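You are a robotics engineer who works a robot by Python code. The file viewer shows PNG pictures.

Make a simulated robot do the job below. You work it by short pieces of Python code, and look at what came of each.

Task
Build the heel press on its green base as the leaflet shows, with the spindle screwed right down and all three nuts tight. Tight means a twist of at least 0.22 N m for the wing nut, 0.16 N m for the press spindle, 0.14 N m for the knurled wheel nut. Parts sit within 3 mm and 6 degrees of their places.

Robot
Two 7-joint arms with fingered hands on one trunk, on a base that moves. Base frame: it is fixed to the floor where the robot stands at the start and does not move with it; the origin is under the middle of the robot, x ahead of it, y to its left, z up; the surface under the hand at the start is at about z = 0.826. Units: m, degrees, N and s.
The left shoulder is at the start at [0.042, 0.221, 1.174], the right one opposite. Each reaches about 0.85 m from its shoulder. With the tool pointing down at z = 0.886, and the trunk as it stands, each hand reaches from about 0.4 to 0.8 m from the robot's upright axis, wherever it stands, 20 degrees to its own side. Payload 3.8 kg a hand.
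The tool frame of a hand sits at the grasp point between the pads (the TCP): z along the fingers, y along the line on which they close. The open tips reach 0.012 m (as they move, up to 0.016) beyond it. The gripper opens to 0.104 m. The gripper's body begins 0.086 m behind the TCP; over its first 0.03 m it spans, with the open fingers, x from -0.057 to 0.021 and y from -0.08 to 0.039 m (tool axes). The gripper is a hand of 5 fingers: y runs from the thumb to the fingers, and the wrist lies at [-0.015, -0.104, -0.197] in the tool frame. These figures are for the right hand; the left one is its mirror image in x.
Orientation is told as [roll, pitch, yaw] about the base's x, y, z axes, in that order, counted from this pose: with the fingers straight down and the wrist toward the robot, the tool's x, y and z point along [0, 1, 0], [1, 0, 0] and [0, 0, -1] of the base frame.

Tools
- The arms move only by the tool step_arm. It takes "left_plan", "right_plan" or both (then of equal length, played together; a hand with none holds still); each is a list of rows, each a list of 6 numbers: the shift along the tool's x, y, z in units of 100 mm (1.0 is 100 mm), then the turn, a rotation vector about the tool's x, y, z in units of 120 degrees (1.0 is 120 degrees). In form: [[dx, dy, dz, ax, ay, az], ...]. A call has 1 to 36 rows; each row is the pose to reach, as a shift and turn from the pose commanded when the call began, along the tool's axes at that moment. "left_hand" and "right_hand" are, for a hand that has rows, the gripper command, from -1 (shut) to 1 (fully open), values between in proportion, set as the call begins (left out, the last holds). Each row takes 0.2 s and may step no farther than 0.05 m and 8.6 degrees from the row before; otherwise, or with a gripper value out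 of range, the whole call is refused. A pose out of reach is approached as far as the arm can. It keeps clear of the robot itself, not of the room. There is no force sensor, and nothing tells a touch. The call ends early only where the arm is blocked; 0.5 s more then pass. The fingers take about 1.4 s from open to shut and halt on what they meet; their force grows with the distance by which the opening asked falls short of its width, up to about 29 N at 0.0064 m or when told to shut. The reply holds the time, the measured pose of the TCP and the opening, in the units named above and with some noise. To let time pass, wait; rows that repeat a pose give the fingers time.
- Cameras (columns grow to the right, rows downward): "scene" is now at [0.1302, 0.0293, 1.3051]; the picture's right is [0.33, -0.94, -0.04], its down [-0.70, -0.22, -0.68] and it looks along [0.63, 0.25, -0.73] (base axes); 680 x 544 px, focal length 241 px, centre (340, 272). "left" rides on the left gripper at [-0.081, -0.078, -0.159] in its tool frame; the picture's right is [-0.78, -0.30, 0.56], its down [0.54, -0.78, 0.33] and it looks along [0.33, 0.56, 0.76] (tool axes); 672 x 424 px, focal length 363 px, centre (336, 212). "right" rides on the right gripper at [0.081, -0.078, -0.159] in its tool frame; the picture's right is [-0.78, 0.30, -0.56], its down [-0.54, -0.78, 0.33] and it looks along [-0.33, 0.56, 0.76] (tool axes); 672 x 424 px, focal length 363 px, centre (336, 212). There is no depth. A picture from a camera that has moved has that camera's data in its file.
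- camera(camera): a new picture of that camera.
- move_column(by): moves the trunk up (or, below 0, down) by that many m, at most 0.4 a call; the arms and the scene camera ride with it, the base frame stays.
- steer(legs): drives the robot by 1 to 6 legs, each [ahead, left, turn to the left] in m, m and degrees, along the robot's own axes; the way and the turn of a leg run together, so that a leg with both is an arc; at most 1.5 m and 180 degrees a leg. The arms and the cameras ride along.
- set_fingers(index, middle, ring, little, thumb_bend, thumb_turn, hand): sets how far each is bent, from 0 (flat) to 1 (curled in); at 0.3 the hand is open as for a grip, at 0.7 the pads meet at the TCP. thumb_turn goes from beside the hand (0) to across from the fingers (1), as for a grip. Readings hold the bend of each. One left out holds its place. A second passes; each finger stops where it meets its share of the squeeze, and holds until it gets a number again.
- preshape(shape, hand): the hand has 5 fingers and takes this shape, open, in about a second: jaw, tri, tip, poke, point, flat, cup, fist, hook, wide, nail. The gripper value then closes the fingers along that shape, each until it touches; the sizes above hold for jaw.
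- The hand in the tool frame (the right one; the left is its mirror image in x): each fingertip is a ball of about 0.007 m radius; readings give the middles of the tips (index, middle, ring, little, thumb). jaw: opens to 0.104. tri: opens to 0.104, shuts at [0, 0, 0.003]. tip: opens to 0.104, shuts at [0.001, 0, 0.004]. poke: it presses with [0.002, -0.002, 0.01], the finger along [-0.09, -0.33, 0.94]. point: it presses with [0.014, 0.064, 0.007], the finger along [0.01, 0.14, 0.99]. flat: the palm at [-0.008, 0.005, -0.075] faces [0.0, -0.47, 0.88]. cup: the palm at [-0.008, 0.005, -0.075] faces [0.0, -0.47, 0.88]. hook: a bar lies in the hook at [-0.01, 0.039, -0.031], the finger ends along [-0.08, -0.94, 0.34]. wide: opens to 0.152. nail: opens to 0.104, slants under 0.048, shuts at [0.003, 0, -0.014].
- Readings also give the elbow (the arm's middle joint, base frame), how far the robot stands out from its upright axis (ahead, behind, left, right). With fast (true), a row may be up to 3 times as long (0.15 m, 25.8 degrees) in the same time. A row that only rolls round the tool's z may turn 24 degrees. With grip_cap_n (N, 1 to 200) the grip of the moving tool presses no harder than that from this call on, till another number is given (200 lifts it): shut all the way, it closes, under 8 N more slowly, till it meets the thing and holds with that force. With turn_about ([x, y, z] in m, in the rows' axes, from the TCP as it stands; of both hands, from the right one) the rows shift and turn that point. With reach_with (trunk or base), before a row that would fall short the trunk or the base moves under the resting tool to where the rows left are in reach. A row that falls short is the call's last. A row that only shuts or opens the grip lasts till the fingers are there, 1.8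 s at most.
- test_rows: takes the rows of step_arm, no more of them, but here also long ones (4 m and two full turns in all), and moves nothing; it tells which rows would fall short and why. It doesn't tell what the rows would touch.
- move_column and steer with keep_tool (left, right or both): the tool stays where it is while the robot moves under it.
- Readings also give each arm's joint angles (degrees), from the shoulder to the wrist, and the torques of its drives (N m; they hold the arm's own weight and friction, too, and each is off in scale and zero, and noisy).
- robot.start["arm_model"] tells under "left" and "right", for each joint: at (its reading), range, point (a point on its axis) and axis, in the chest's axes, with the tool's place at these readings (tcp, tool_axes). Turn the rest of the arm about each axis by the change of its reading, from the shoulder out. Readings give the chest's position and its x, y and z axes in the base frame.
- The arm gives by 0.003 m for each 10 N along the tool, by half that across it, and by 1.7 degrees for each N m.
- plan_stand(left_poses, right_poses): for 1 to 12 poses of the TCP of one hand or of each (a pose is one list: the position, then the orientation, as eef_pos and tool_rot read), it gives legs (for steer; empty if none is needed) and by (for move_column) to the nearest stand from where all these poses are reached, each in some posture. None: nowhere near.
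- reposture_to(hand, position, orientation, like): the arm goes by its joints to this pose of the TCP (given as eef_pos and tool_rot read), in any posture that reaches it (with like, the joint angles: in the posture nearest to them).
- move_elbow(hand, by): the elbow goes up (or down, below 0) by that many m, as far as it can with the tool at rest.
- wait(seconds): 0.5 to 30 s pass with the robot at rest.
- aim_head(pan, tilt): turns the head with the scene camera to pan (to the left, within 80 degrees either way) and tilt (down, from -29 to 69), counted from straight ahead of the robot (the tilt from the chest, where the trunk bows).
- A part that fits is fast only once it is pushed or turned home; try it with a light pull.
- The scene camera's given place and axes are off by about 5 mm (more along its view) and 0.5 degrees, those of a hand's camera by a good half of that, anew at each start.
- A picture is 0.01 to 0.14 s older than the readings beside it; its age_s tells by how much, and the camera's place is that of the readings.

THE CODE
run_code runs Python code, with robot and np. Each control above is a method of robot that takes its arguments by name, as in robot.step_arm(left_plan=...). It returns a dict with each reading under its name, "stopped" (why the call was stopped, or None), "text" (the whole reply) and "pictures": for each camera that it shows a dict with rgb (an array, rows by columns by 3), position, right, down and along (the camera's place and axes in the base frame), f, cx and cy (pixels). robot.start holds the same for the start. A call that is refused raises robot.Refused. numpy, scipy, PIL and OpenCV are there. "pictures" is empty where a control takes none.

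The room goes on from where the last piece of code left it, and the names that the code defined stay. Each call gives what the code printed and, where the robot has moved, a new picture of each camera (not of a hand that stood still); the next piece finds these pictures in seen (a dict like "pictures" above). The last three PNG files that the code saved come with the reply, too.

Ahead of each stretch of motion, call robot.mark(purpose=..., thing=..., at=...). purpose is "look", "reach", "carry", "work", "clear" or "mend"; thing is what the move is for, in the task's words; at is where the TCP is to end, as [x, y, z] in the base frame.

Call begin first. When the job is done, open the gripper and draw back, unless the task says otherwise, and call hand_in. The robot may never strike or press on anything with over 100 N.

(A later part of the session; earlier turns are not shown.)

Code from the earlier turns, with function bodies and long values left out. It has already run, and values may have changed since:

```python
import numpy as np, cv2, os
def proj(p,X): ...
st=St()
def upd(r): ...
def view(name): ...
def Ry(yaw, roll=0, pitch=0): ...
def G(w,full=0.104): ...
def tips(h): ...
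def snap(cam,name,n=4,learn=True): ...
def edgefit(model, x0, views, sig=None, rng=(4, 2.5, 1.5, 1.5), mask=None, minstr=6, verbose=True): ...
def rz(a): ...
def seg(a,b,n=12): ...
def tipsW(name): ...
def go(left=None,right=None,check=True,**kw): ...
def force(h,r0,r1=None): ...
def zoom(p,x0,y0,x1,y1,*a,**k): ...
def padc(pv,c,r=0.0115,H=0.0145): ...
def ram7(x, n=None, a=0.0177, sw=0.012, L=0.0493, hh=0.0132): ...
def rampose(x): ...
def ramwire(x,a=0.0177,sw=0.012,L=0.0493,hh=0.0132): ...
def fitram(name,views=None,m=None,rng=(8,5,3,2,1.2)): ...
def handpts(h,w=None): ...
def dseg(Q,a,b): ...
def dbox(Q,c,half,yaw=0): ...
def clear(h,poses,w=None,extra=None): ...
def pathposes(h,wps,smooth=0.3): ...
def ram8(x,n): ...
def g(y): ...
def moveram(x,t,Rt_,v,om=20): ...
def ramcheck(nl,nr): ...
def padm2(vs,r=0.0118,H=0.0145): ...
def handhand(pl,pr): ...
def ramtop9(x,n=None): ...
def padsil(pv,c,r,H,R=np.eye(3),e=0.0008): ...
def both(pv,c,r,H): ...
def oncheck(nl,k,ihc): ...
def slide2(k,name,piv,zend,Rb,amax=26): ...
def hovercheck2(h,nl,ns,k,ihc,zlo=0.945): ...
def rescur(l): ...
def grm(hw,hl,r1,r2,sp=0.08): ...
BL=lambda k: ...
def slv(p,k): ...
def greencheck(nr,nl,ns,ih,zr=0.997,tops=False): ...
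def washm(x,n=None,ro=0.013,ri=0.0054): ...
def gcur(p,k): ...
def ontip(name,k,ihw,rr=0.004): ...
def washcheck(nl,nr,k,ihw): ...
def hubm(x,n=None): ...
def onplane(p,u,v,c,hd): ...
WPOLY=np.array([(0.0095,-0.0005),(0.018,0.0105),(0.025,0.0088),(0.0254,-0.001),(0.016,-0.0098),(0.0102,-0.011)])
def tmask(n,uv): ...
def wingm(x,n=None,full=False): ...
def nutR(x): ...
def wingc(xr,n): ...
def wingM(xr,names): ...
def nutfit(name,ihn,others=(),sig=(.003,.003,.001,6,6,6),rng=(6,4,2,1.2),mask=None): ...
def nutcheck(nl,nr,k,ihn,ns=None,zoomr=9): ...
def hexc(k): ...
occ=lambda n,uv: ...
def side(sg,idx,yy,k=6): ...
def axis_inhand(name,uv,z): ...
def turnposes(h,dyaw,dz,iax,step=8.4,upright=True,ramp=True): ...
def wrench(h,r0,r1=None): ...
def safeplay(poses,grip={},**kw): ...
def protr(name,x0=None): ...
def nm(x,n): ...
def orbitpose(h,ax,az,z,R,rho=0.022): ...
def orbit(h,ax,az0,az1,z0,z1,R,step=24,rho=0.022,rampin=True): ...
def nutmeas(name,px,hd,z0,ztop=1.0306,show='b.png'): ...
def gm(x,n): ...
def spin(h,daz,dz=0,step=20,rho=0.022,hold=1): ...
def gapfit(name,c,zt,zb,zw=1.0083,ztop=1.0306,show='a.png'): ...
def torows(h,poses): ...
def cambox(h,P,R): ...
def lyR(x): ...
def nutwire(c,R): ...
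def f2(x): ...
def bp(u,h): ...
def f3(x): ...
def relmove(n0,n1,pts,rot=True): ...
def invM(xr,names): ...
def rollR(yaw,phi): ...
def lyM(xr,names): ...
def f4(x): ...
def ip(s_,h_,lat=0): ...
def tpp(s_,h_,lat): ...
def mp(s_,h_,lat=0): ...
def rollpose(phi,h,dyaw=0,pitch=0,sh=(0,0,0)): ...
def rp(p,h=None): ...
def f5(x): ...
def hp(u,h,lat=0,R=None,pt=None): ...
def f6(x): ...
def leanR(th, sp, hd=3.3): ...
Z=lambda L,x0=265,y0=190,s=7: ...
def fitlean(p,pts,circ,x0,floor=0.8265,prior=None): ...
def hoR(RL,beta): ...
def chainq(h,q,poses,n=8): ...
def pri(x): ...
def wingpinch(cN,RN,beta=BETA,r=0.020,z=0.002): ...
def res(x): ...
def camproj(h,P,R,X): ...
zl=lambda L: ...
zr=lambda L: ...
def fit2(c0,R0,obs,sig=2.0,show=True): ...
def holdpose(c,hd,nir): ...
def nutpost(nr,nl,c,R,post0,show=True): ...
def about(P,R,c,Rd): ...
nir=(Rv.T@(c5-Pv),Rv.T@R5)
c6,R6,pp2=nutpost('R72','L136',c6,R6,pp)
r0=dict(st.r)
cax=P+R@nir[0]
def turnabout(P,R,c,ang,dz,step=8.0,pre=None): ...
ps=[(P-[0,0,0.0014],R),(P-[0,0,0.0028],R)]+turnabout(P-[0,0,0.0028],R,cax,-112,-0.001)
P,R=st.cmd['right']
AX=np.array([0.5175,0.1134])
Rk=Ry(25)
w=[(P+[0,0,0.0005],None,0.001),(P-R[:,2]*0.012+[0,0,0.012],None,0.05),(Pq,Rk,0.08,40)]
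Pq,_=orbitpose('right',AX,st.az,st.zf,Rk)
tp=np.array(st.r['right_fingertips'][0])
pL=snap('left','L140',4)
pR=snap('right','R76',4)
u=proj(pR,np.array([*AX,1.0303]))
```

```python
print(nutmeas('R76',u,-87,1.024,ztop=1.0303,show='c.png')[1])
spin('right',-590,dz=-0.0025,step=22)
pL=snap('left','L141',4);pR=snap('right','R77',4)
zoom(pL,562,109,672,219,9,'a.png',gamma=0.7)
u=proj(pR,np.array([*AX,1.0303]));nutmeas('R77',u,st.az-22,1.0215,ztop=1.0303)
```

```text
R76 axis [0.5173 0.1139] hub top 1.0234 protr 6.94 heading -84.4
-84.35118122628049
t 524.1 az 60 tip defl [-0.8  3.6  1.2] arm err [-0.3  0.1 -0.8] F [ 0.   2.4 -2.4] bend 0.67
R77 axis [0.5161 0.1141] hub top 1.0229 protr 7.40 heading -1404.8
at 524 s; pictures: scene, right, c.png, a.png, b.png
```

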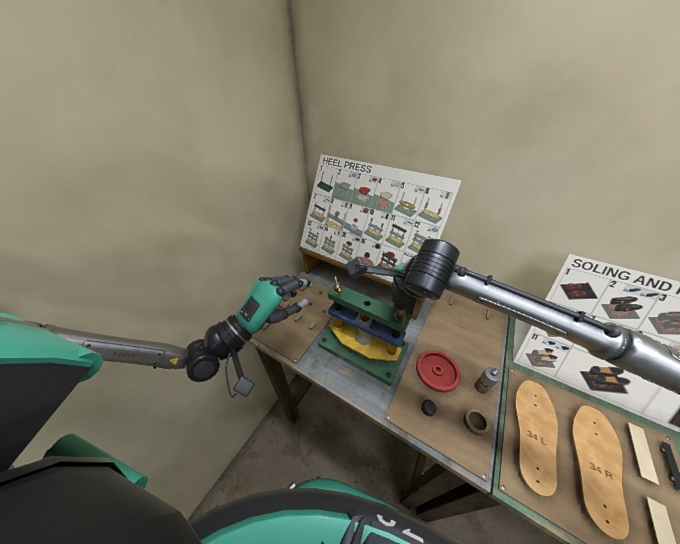

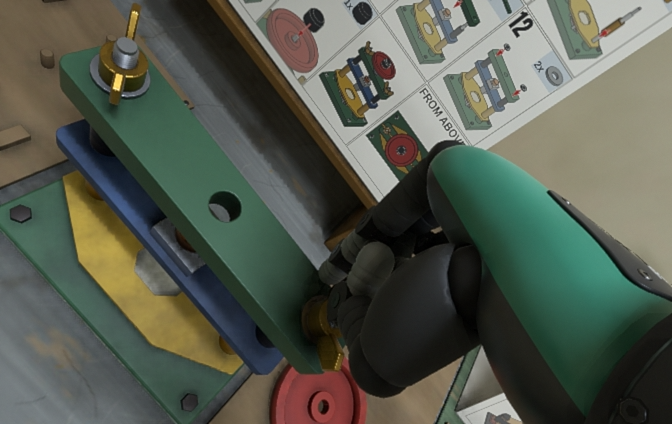

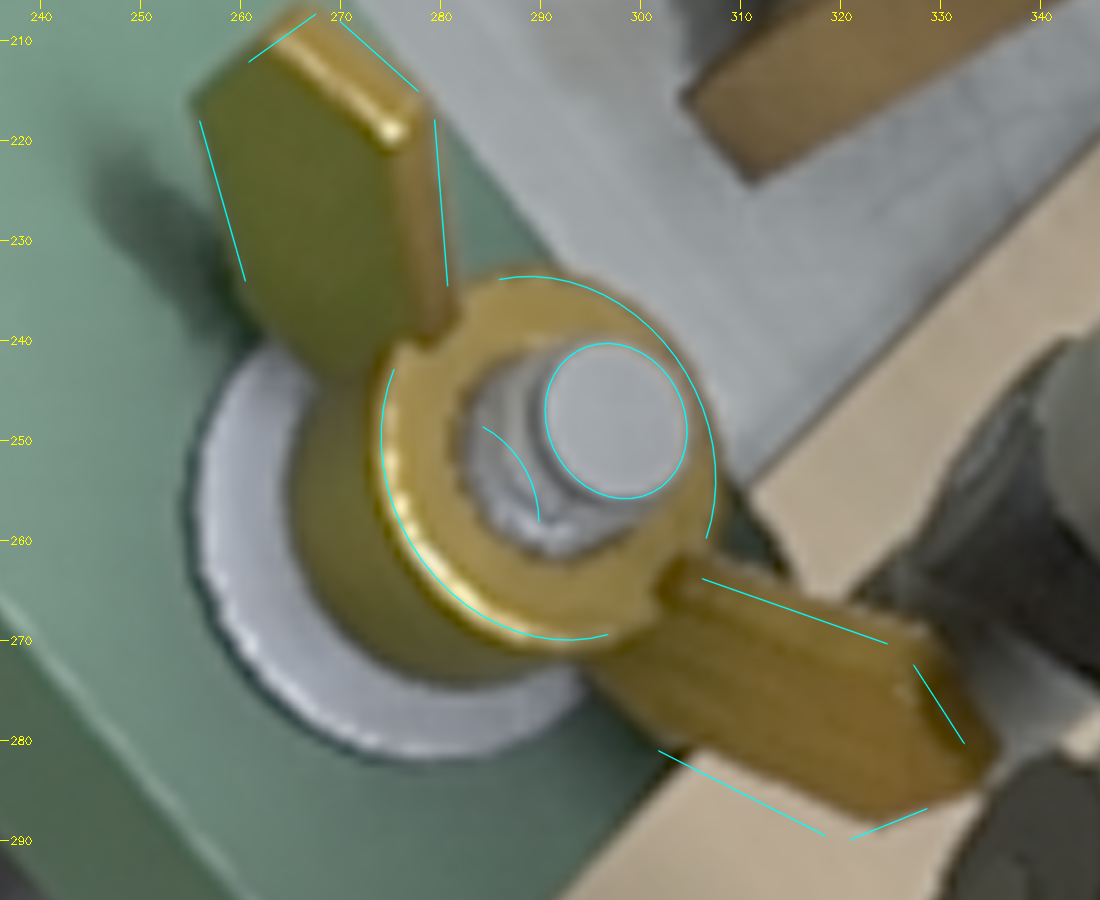

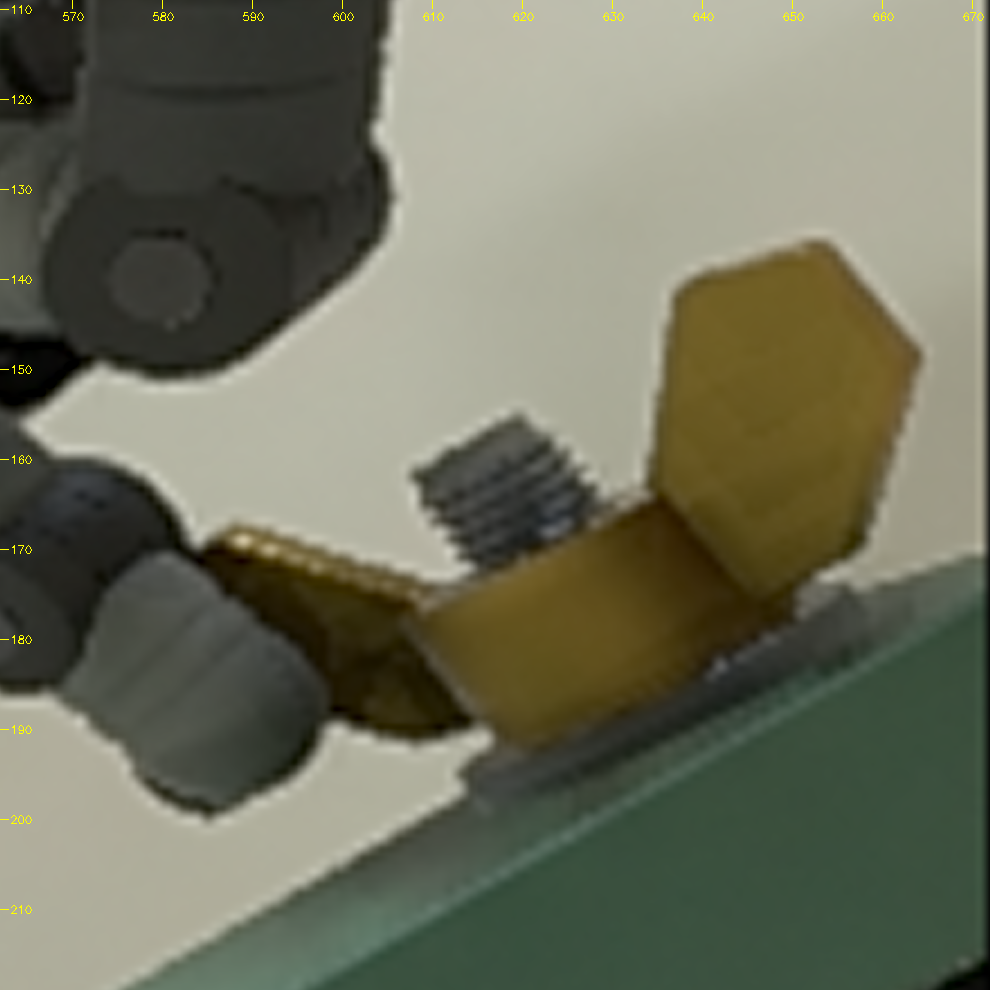

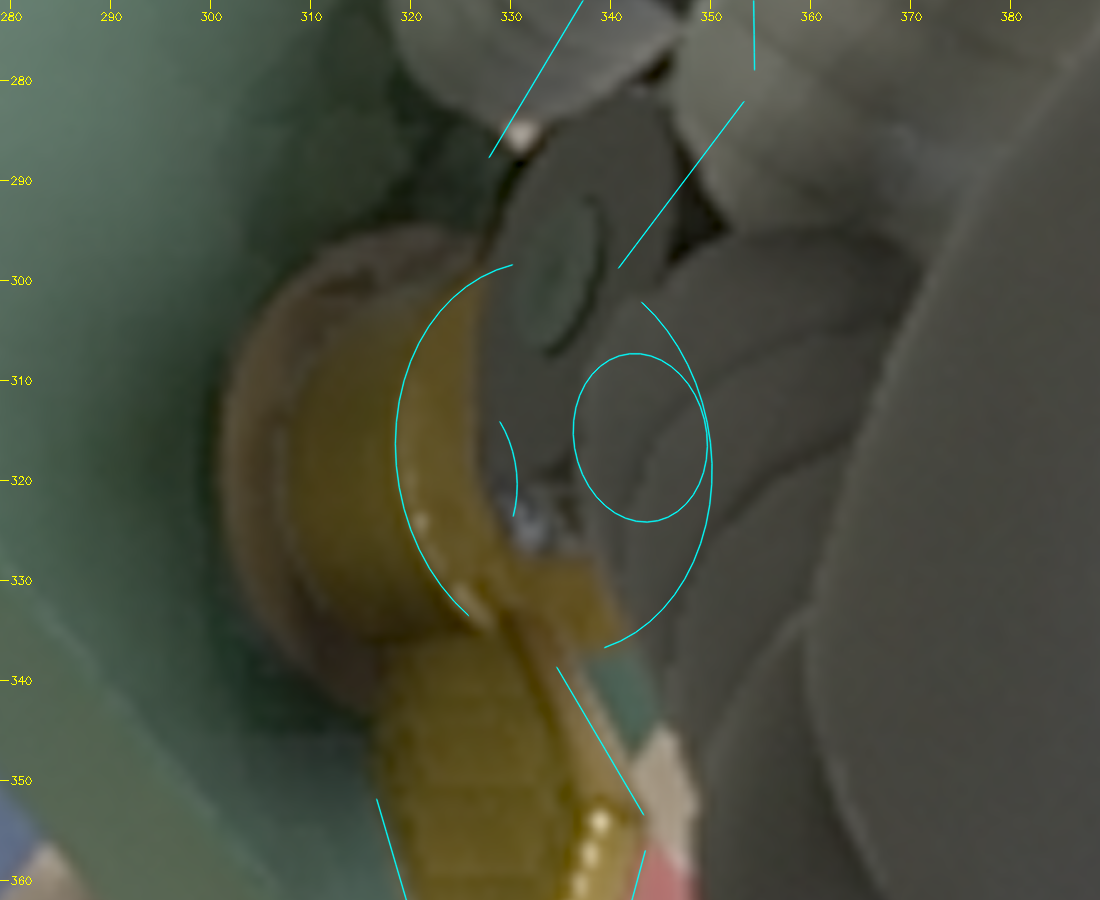

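```python
def winghead(name,hd,c,show='a.png'):
    l=view(name)
    def m(y,n):
        R=rz(y[0]);cc=np.array(c)+np.array(y[1:4])/1e3;cam=R.T@(l['position']-cc);o=[]
        for sg in (1,-1):
            for i in (0,1,2,3):
                a,b=WPOLY[i],WPOLY[i+1];d=(b-a)/np.linalg.norm(b-a)*0.001
                nrm=np.array([-sg*d[1],0,d[0]]);m_=np.array([sg*(a[0]+b[0])/2,0,(a[1]+b[1])/2]);vis=nrm@(cam-m_)>0
                yy=(-1 if vis else 1)*np.sign(cam[1])*0.0015
                o.append(seg([sg*(a+d)[0],yy,(a+d)[1]],[sg*(b-d)[0],yy,(b-d)[1]],7)@R.T+cc)
        return o
    y=edgefit(m,[hd,0,0,0],{name:l},sig=[12,.3,.3,.6],rng=(5,3,1.5),verbose=False)
    zoom(l,562,109,672,219,9,show,gamma=0.7,marks=m(y,name));print(name,np.round(y,1));return y
cLv=np.array([0.5175,0.1134,1.0265])
y=winghead('L139',57,cLv);cLv+=y[1:]/1e3
y=winghead('L140',95,cLv-[0,0,0.0029]);y=winghead('L141',35,cLv-[0,0,0.0054],show='b.png')
spin('right',-35,step=14)
pL=snap('left','L142',4);y=winghead('L142',0,cLv-[0,0,0.0055])
```

```text
L139 [63.1 -0.3  0.5  0.9]
L140 [96.8 -0.2 -0.1  0.3]
L141 [32.9 -0.3 -0.3  0.1]
t 525.4 az 25 tip defl [-0.7  2.8  0.8] arm err [ 1.6 -0.3  0.5] F [ 0.7  2.8 -2.6] bend 0.7
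L142 [ 1.5 -0.2 -0.3 -0. ]
at 525 s; pictures: scene, right, b.png, a.png
```

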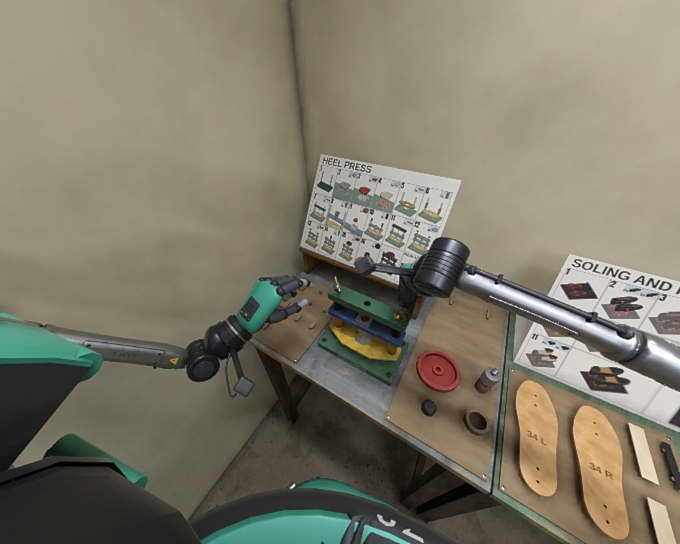

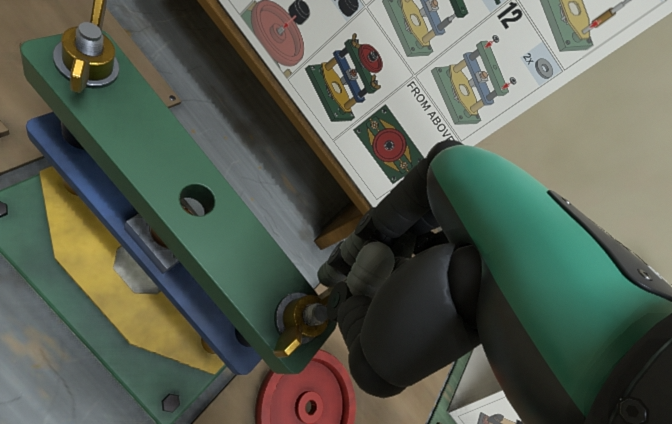

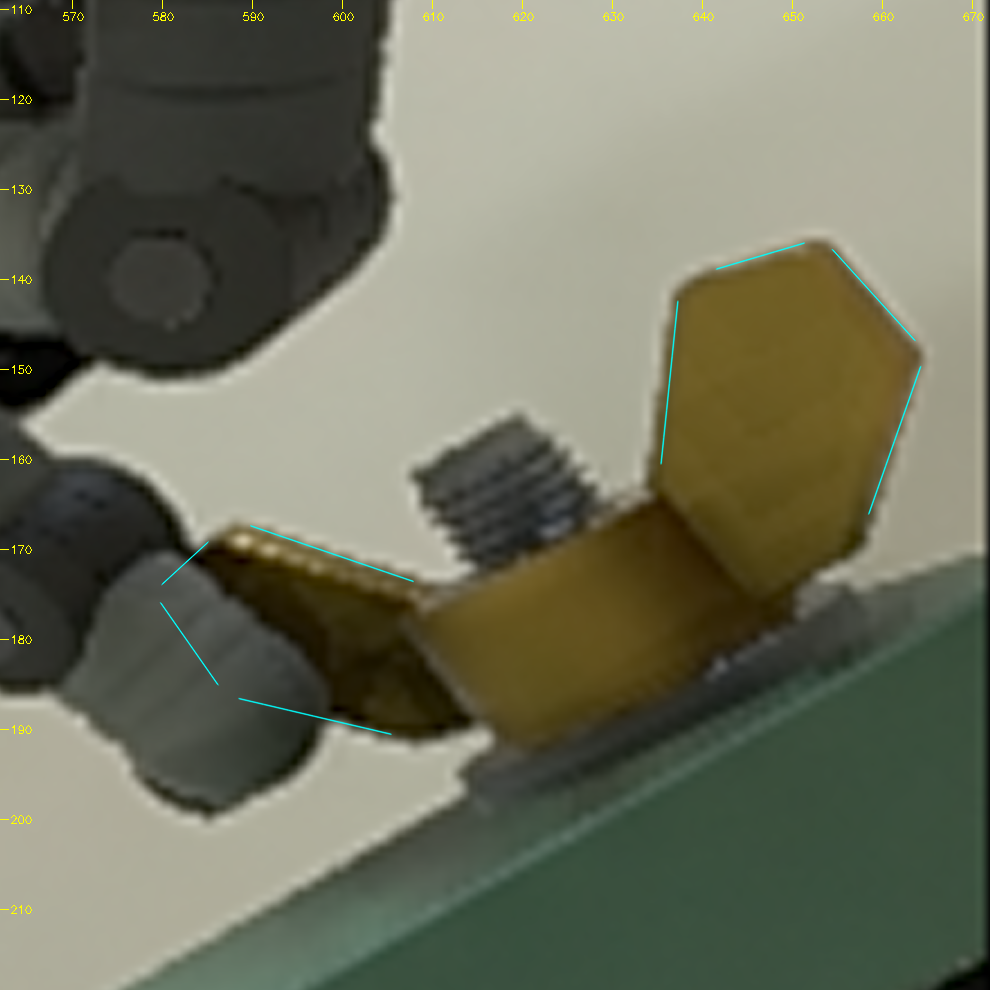

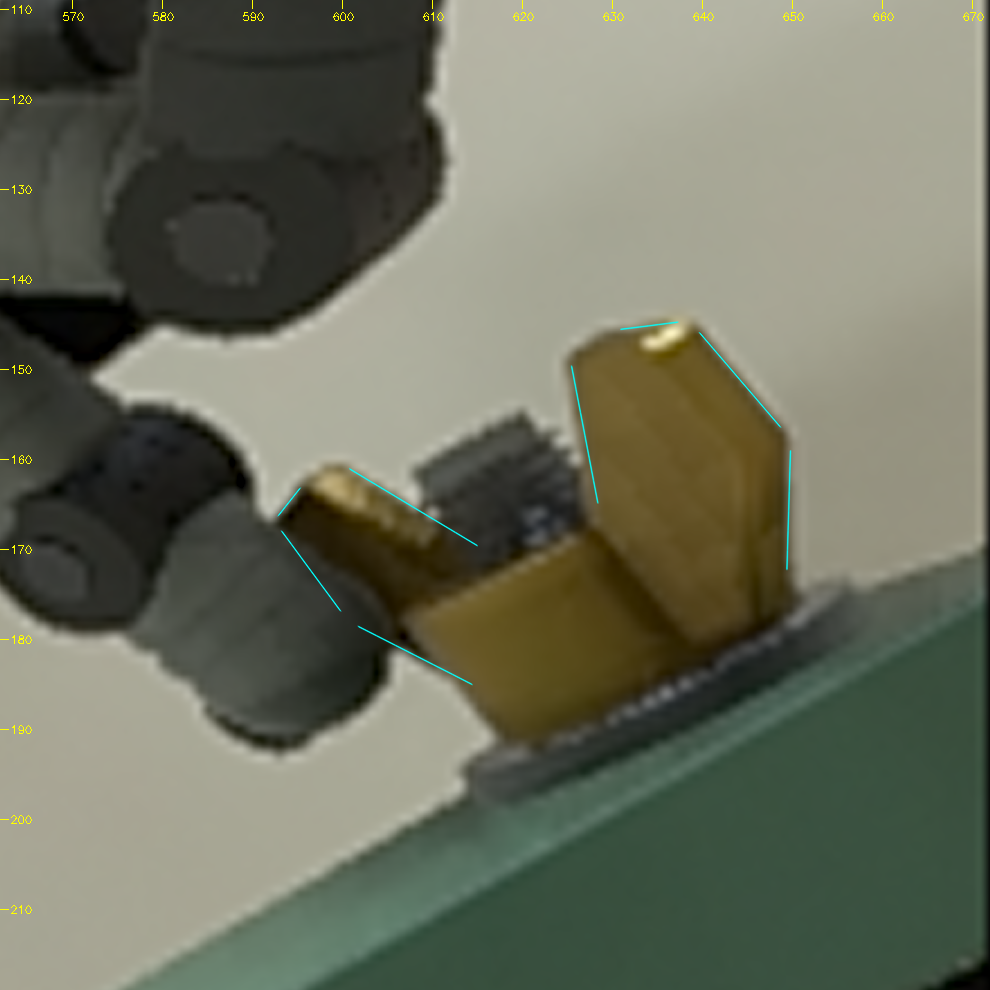

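```python
st.yawk=25
def spin2(h,daz,dyaw,dz=0,step=7,rho=0.022):
    global Rk
    n=int(np.ceil(max(abs(dyaw)/step,abs(daz)/14)))+1;w=np.ones(n);w[0]=w[-1]=0.5;uu=np.cumsum(w)/w.sum()
    ps=[orbitpose(h,AX,st.az+daz*k,st.zf+dz*k,Ry(st.yawk+dyaw*k),rho) for k in uu];ps+=[ps[-1]]
    safeplay({h:ps},quiet=True);st.az+=daz;st.zf+=dz;st.yawk+=dyaw;Rk=Ry(st.yawk)
    d=(np.array(st.r[h+'_fingertips'][0])-st.poketip[h])*1000;F=force(h,st.rfree);a=np.radians(st.az-23)
    print('t',st.r['t'],'az',(st.az+180)%360-180,'yaw',st.yawk,'tip defl',np.round(d,1),'arm err',np.round((np.array(st.r[h+'_eef_pos'])-st.cmd[h][0])*1000,1),'F',F,'Ft %.1f'%(F[:2]@[-np.sin(a),np.cos(a)]),'bend',st.r[h+'_bend'][0])
st.rfree=dict(st.r)
spin2('right',-35,-35)
pL=snap('left','L143',4);y=winghead('L143',-30,cLv-[0,0,0.0056])
pR=snap('right','R78',4);u=proj(pR,np.array([*AX,1.0303]));zoom(pR,u[0]-55,u[1]-50,u[0]+55,u[1]+50,9,'b.png',gamma=0.6)
```

```text
t 527.0 az -10 yaw -10 tip defl [-0.2  3.3  2.3] arm err [ 1.   0.7 -0.4] F [2.4 2.7 0.4] Ft 3.6 bend 0.69
L143 [-30.2   0.1   0.3   0.4]
at 527 s; pictures: scene, right, a.png, b.png
```

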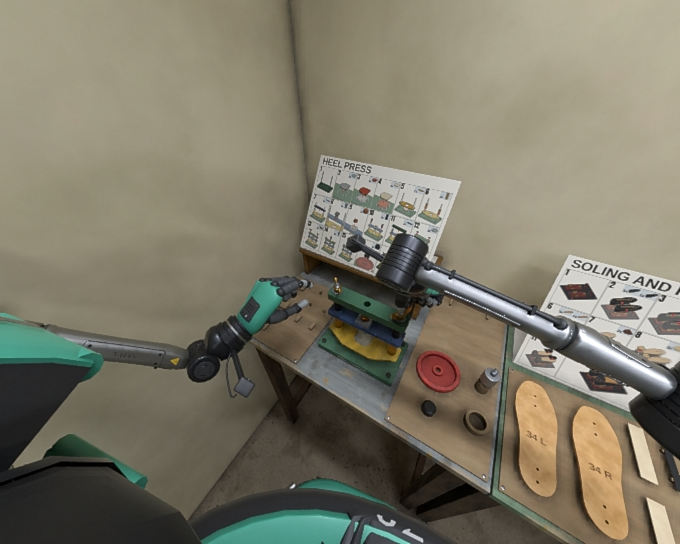

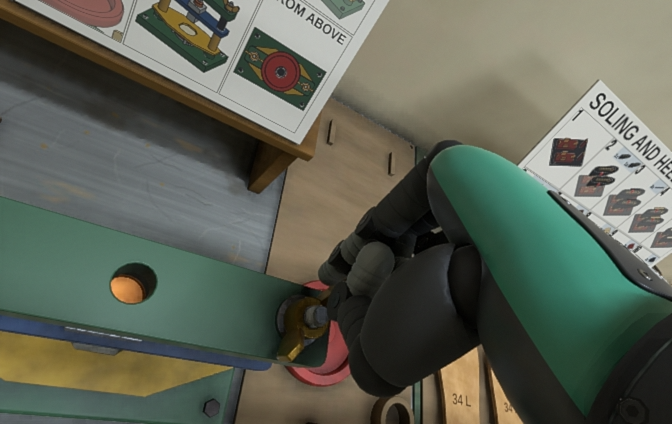

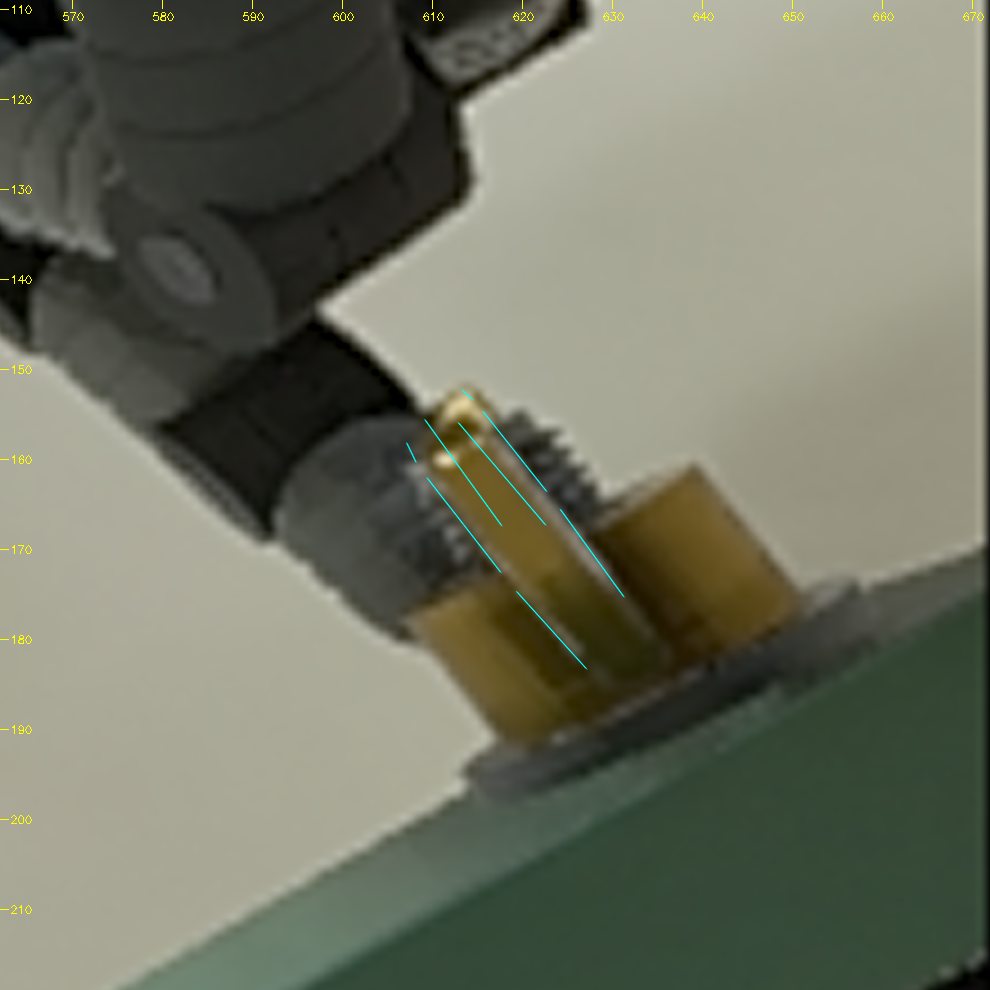

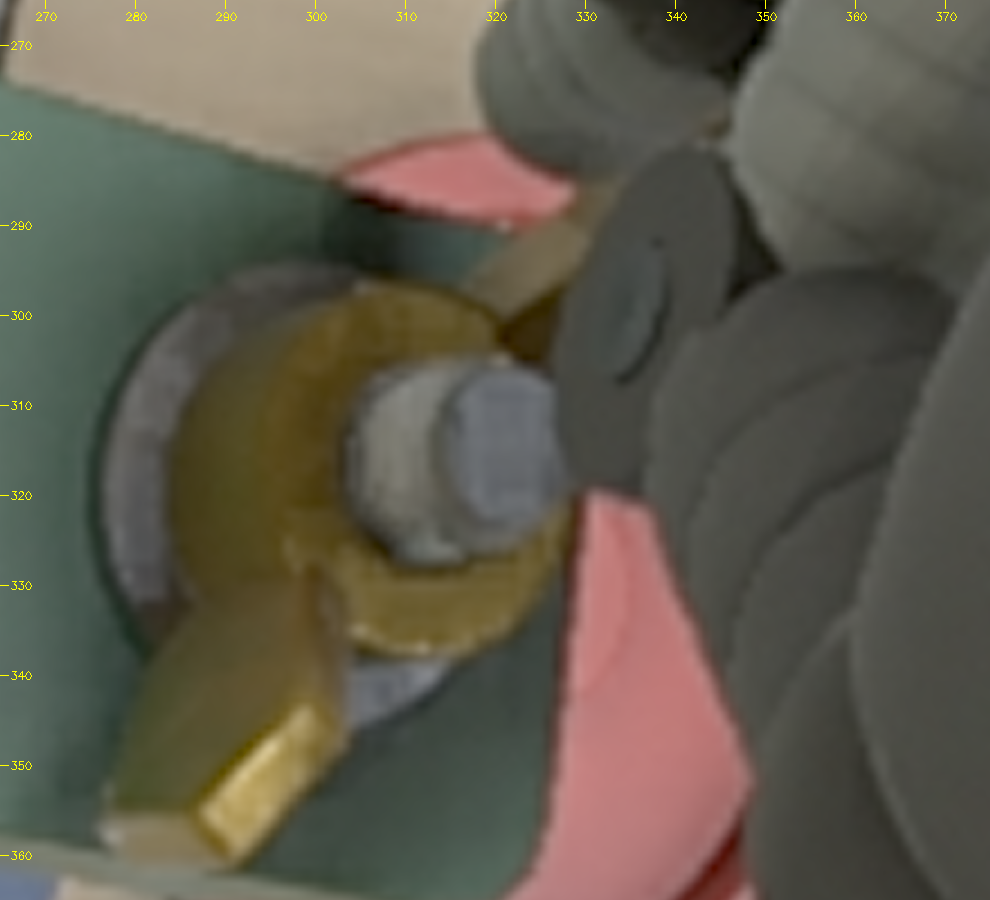

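```python
spin2('right',-35,-30,rho=0.0195)
pL=snap('left','L144',4);y=winghead('L144',-55,cLv-[0,0,0.0057])
pR=snap('right','R79',4);u=proj(pR,np.array([*AX,1.0303]));zoom(pR,u[0]-55,u[1]-50,u[0]+55,u[1]+50,9,'b.png',gamma=0.6)
```

```text
t 528.7 az -45 yaw -40 tip defl [-0.2  3.3  2.3] arm err [ 2.   0.2 -0.7] F [ 7.5  6.  -2. ] Ft 9.2 bend 0.69
L144 [-59.9  -0.3  -0.5   0.3]
at 529 s; pictures: scene, right, a.png, b.png
```

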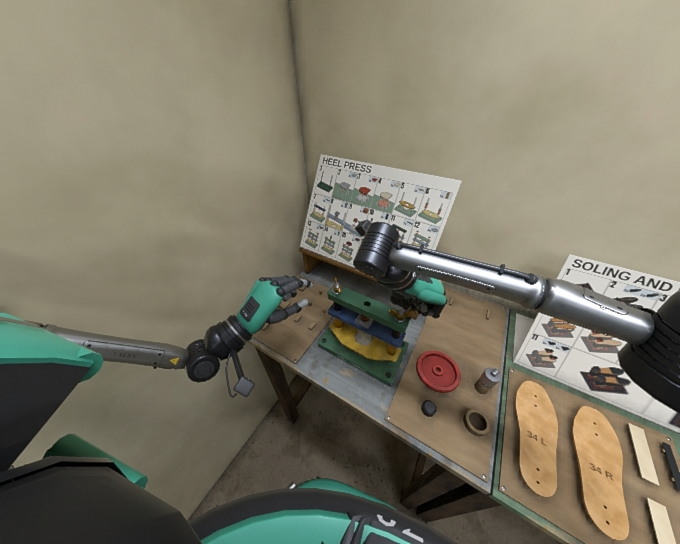

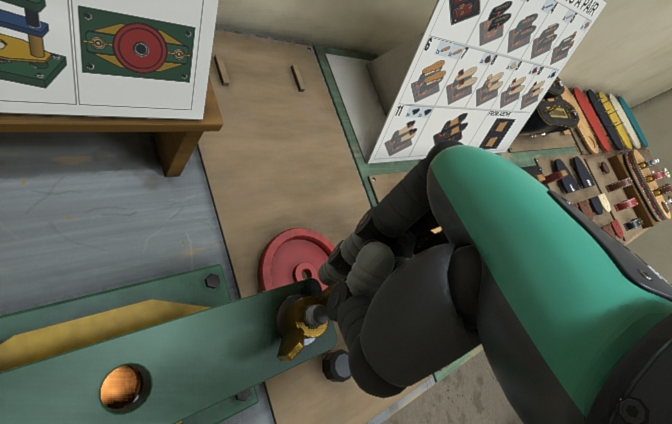

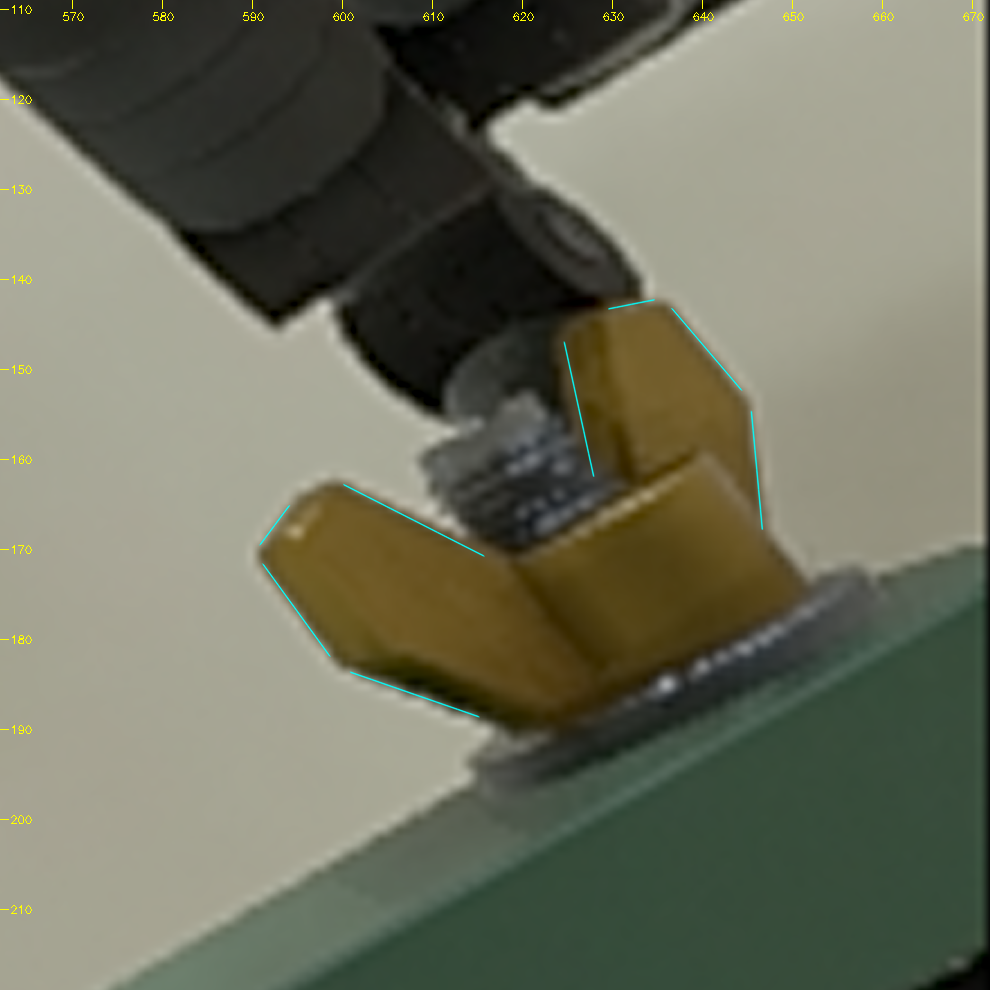

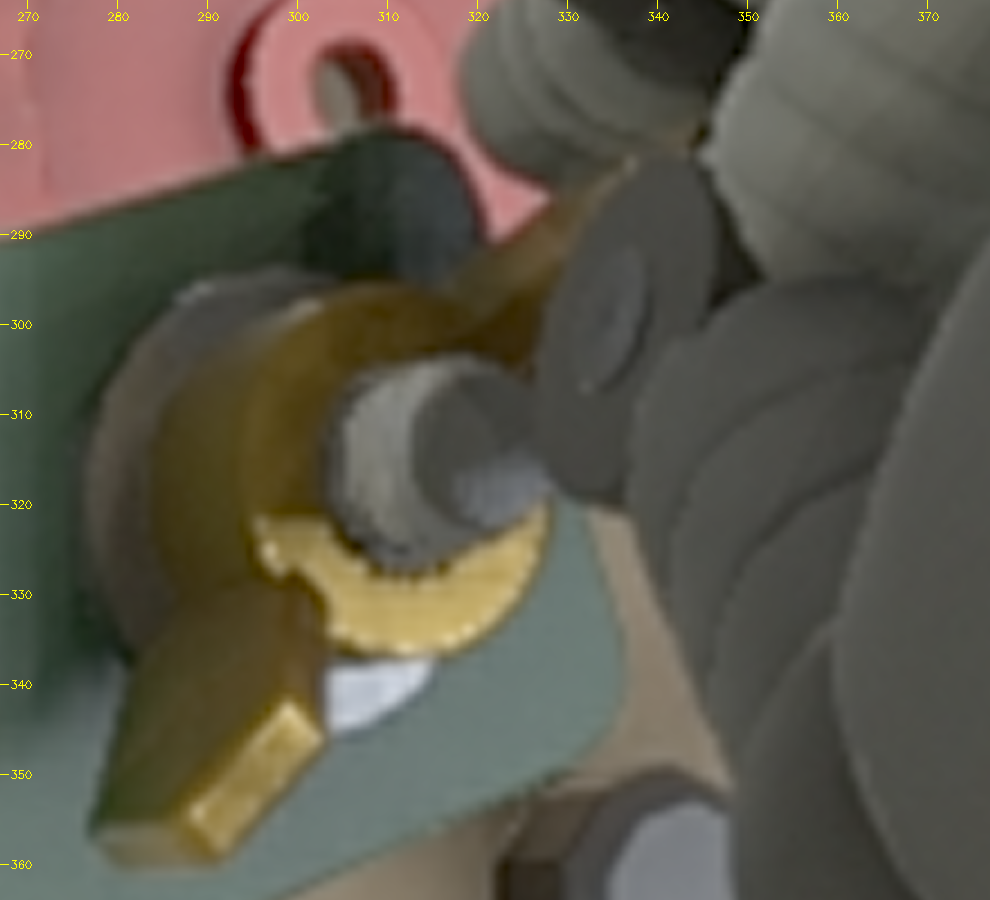

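```python
spin2('right',-42,-20,rho=0.0205)
pL=snap('left','L145',4);y=winghead('L145',-88,cLv-[0,0,0.0058])
pR=snap('right','R80',4);u=proj(pR,np.array([*AX,1.0303]));zoom(pR,u[0]-55,u[1]-50,u[0]+55,u[1]+50,9,'b.png',gamma=0.6)
print(st.r['right_joint angles'],st.r['right_joint torques'])
```

```text
t 530.1 az -87 yaw -60 tip defl [-0.2  3.3  2.3] arm err [ 6.   0.7 -0.9] F [12.1  6.7 -2.4] Ft 9.1 bend 0.68
L145 [-93.2  -0.    0.1  -0. ]
[86.5, 4.7, -97.5, 83.9, 69.2, -115.1, 152.4] [19.51, -2.57, 10.12, 3.26, 2.28, -1.62, -0.09]
at 530 s; pictures: scene, right, a.png, b.png
```

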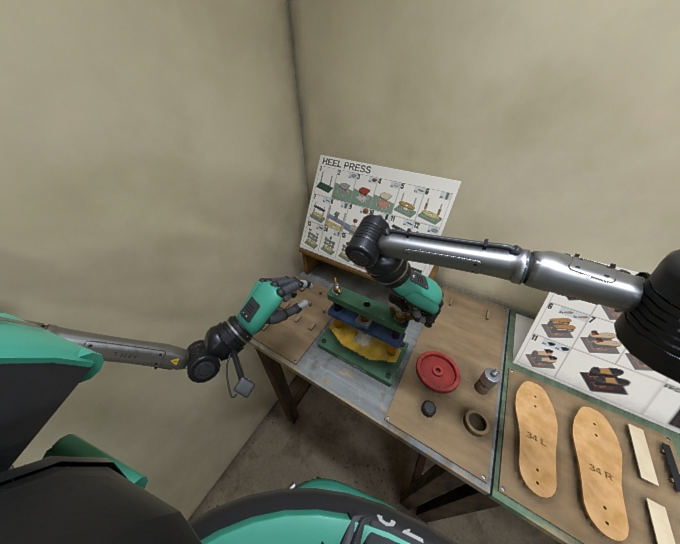

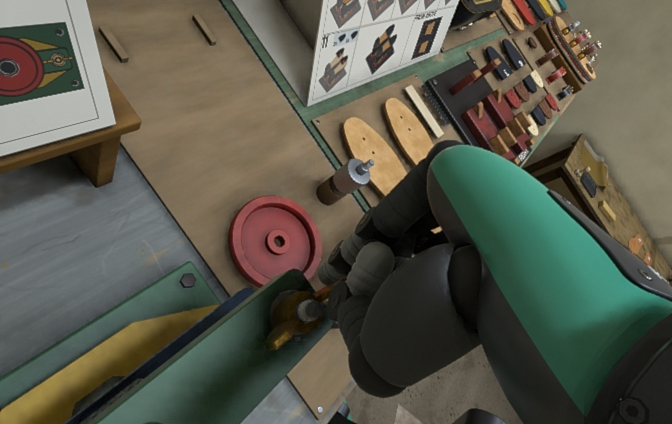

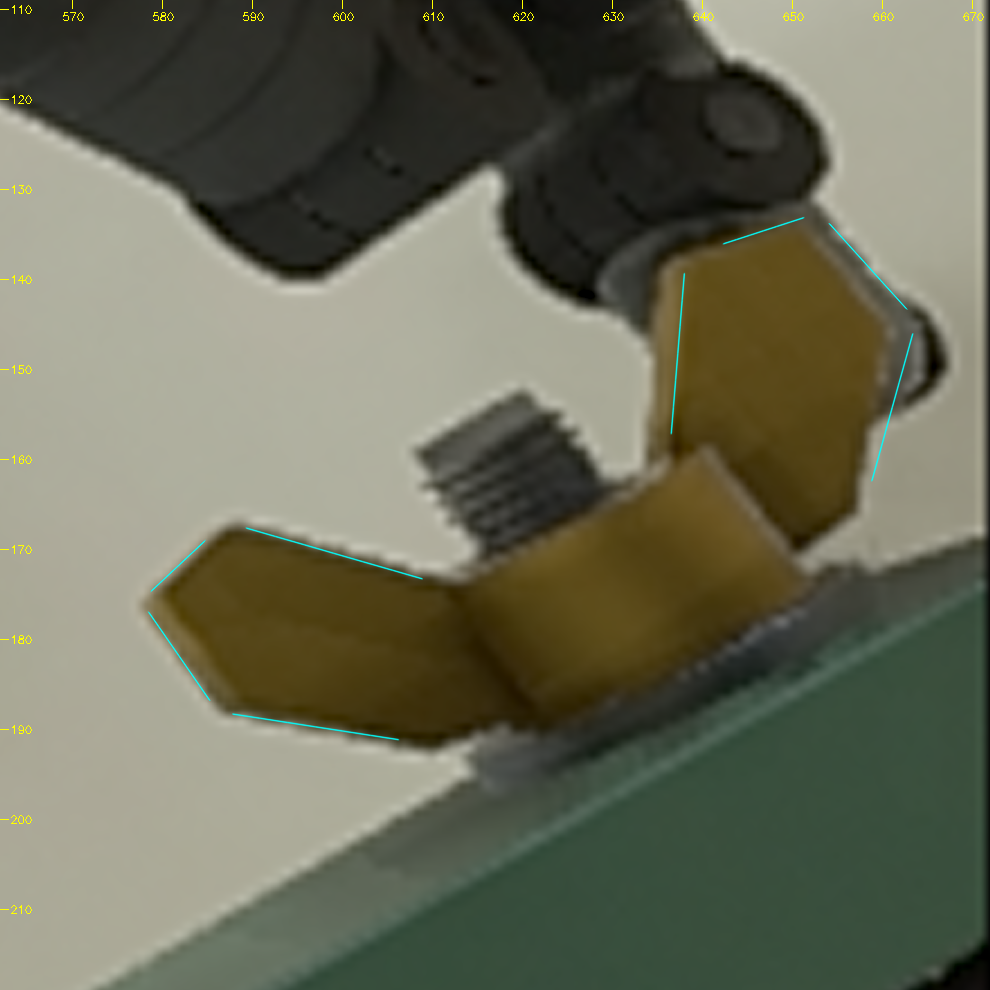

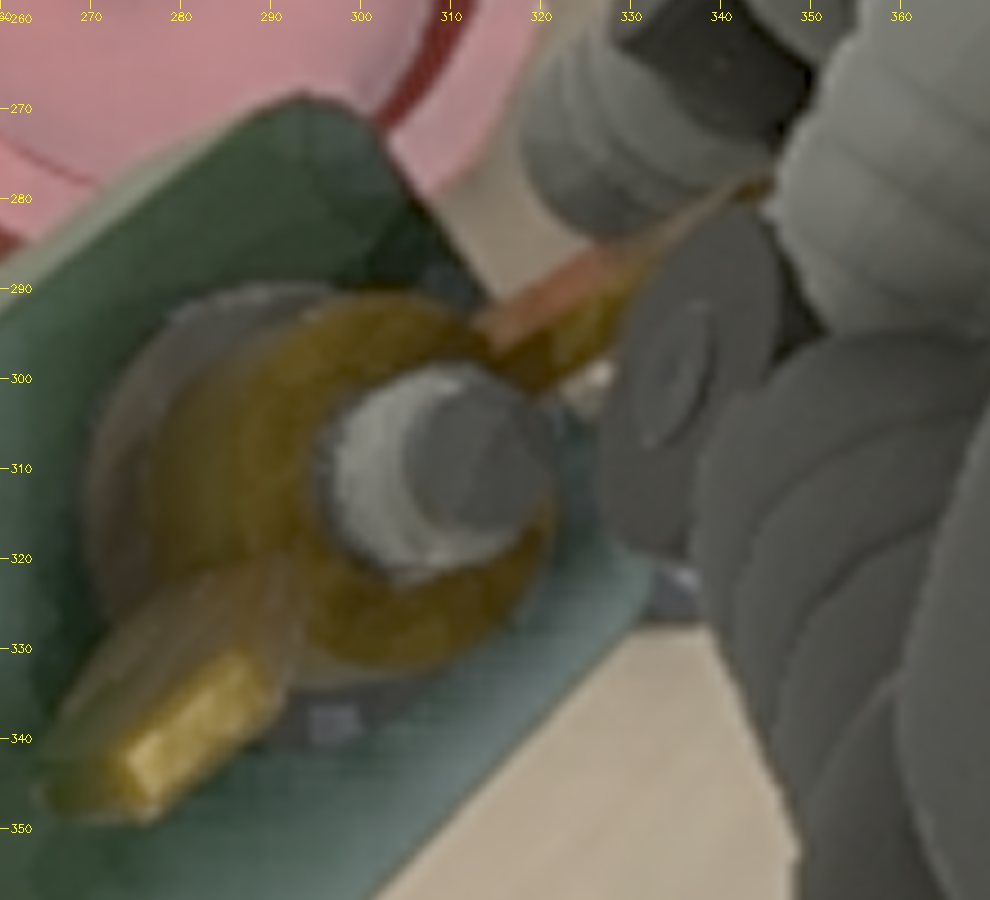

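```python
spin2('right',-17,0,rho=0.0195)
rT=dict(st.r)
pL=snap('left','L146',4);y=winghead('L146',-100,cLv-[0,0,0.0058])
pR=snap('right','R81',4);u=proj(pR,np.array([*AX,1.0303]));zoom(pR,u[0]-55,u[1]-50,u[0]+55,u[1]+50,9,'b.png',gamma=0.6)
print(st.r['right_joint angles'],st.r['right_joint torques']);print(np.round(tipsW('R81')[0],4))
```

```text
t 531.3 az -104 yaw -60 tip defl [-0.6  4.9  1.4] arm err [ 7.4 -1.4  0. ] F [14.7  7.9  1.2] Ft 7.0 bend 0.68
L146 [-97.2   0.1   0.7  -0. ]
[91.0, 3.9, -102.0, 84.8, 74.8, -111.9, 154.7] [17.41, -2.25, 9.57, 3.75, 3.28, -1.35, -0.22]
[0.5219 0.0886 1.0225]
at 531 s; pictures: scene, right, a.png, b.png
```

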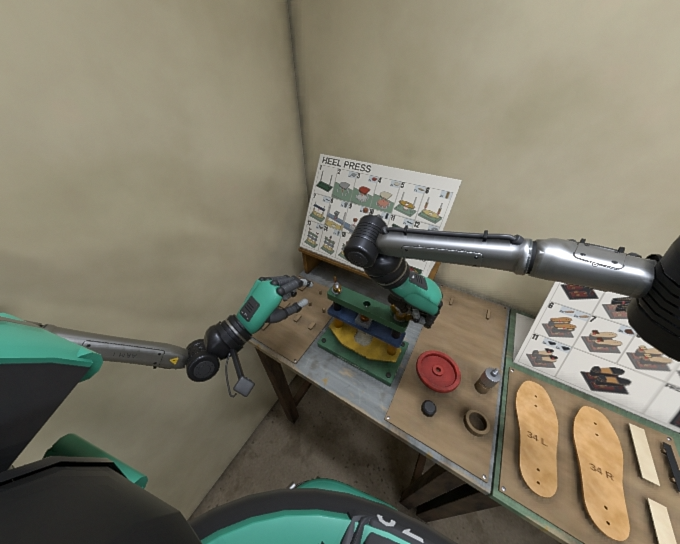

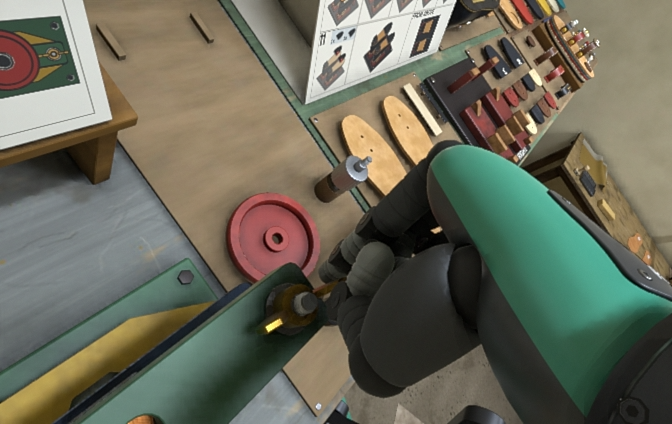

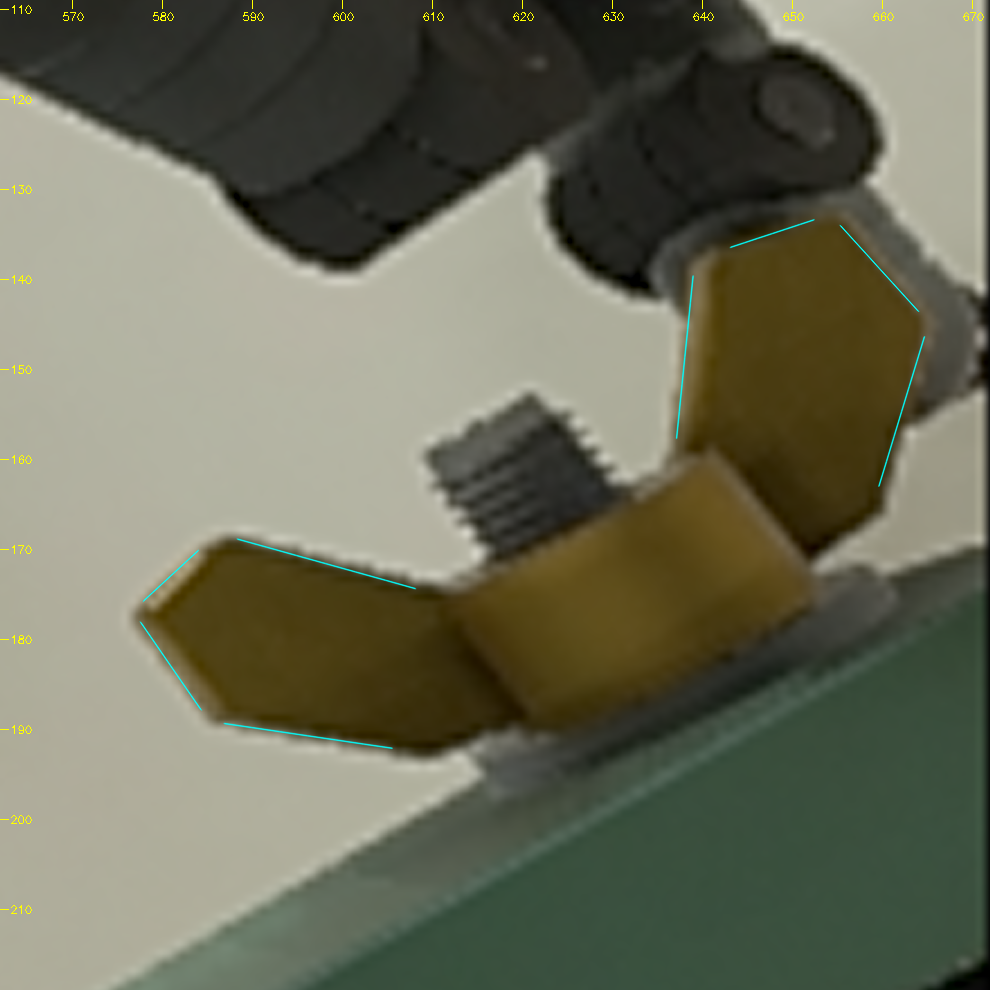

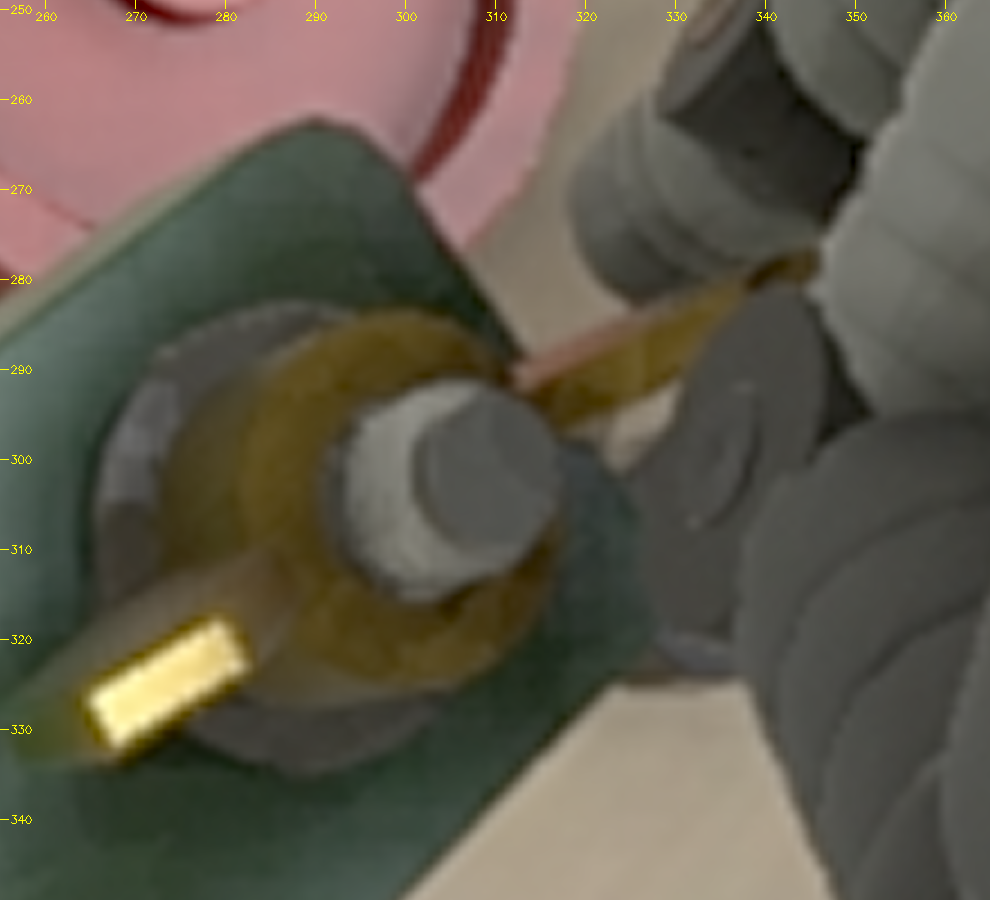

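```python
P,R=st.cmd['right']
robot.mark(purpose='clear',thing='wing nut',at=list(map(float,P+[0.016,0,0.025])))
go(right=[(P+[0.013,0.001,0],None,0.04),(P+[0.017,-0.004,0.026],None,0.06)],quiet=True)
F=-force('right',rT);print('force that was on the finger',F,'normal',F[:2]@[np.cos(np.radians(-7)),np.sin(np.radians(-7))])
pL=snap('left','L147',4);y=winghead('L147',-97,cLv-[0,0,0.0058])
pR=snap('right','R82',5);pS=snap('scene','S48',4)
u=proj(pR,np.array([0.575,-0.1025,0.89]));zoom(pR,u[0]-45,u[1]-45,u[0]+45,u[1]+45,10,'b.png',gamma=0.7)
print(st.r['right_joint angles'])
```

```text
force that was on the finger [13.7  3.9  3.6] normal 13.122591838206036
L147 [-98.4   0.1   0.9   0.2]
[98.0, 3.8, -106.3, 83.9, 81.8, -108.2, 152.3]
at 533 s; pictures: scene, right, a.png, b.png
```

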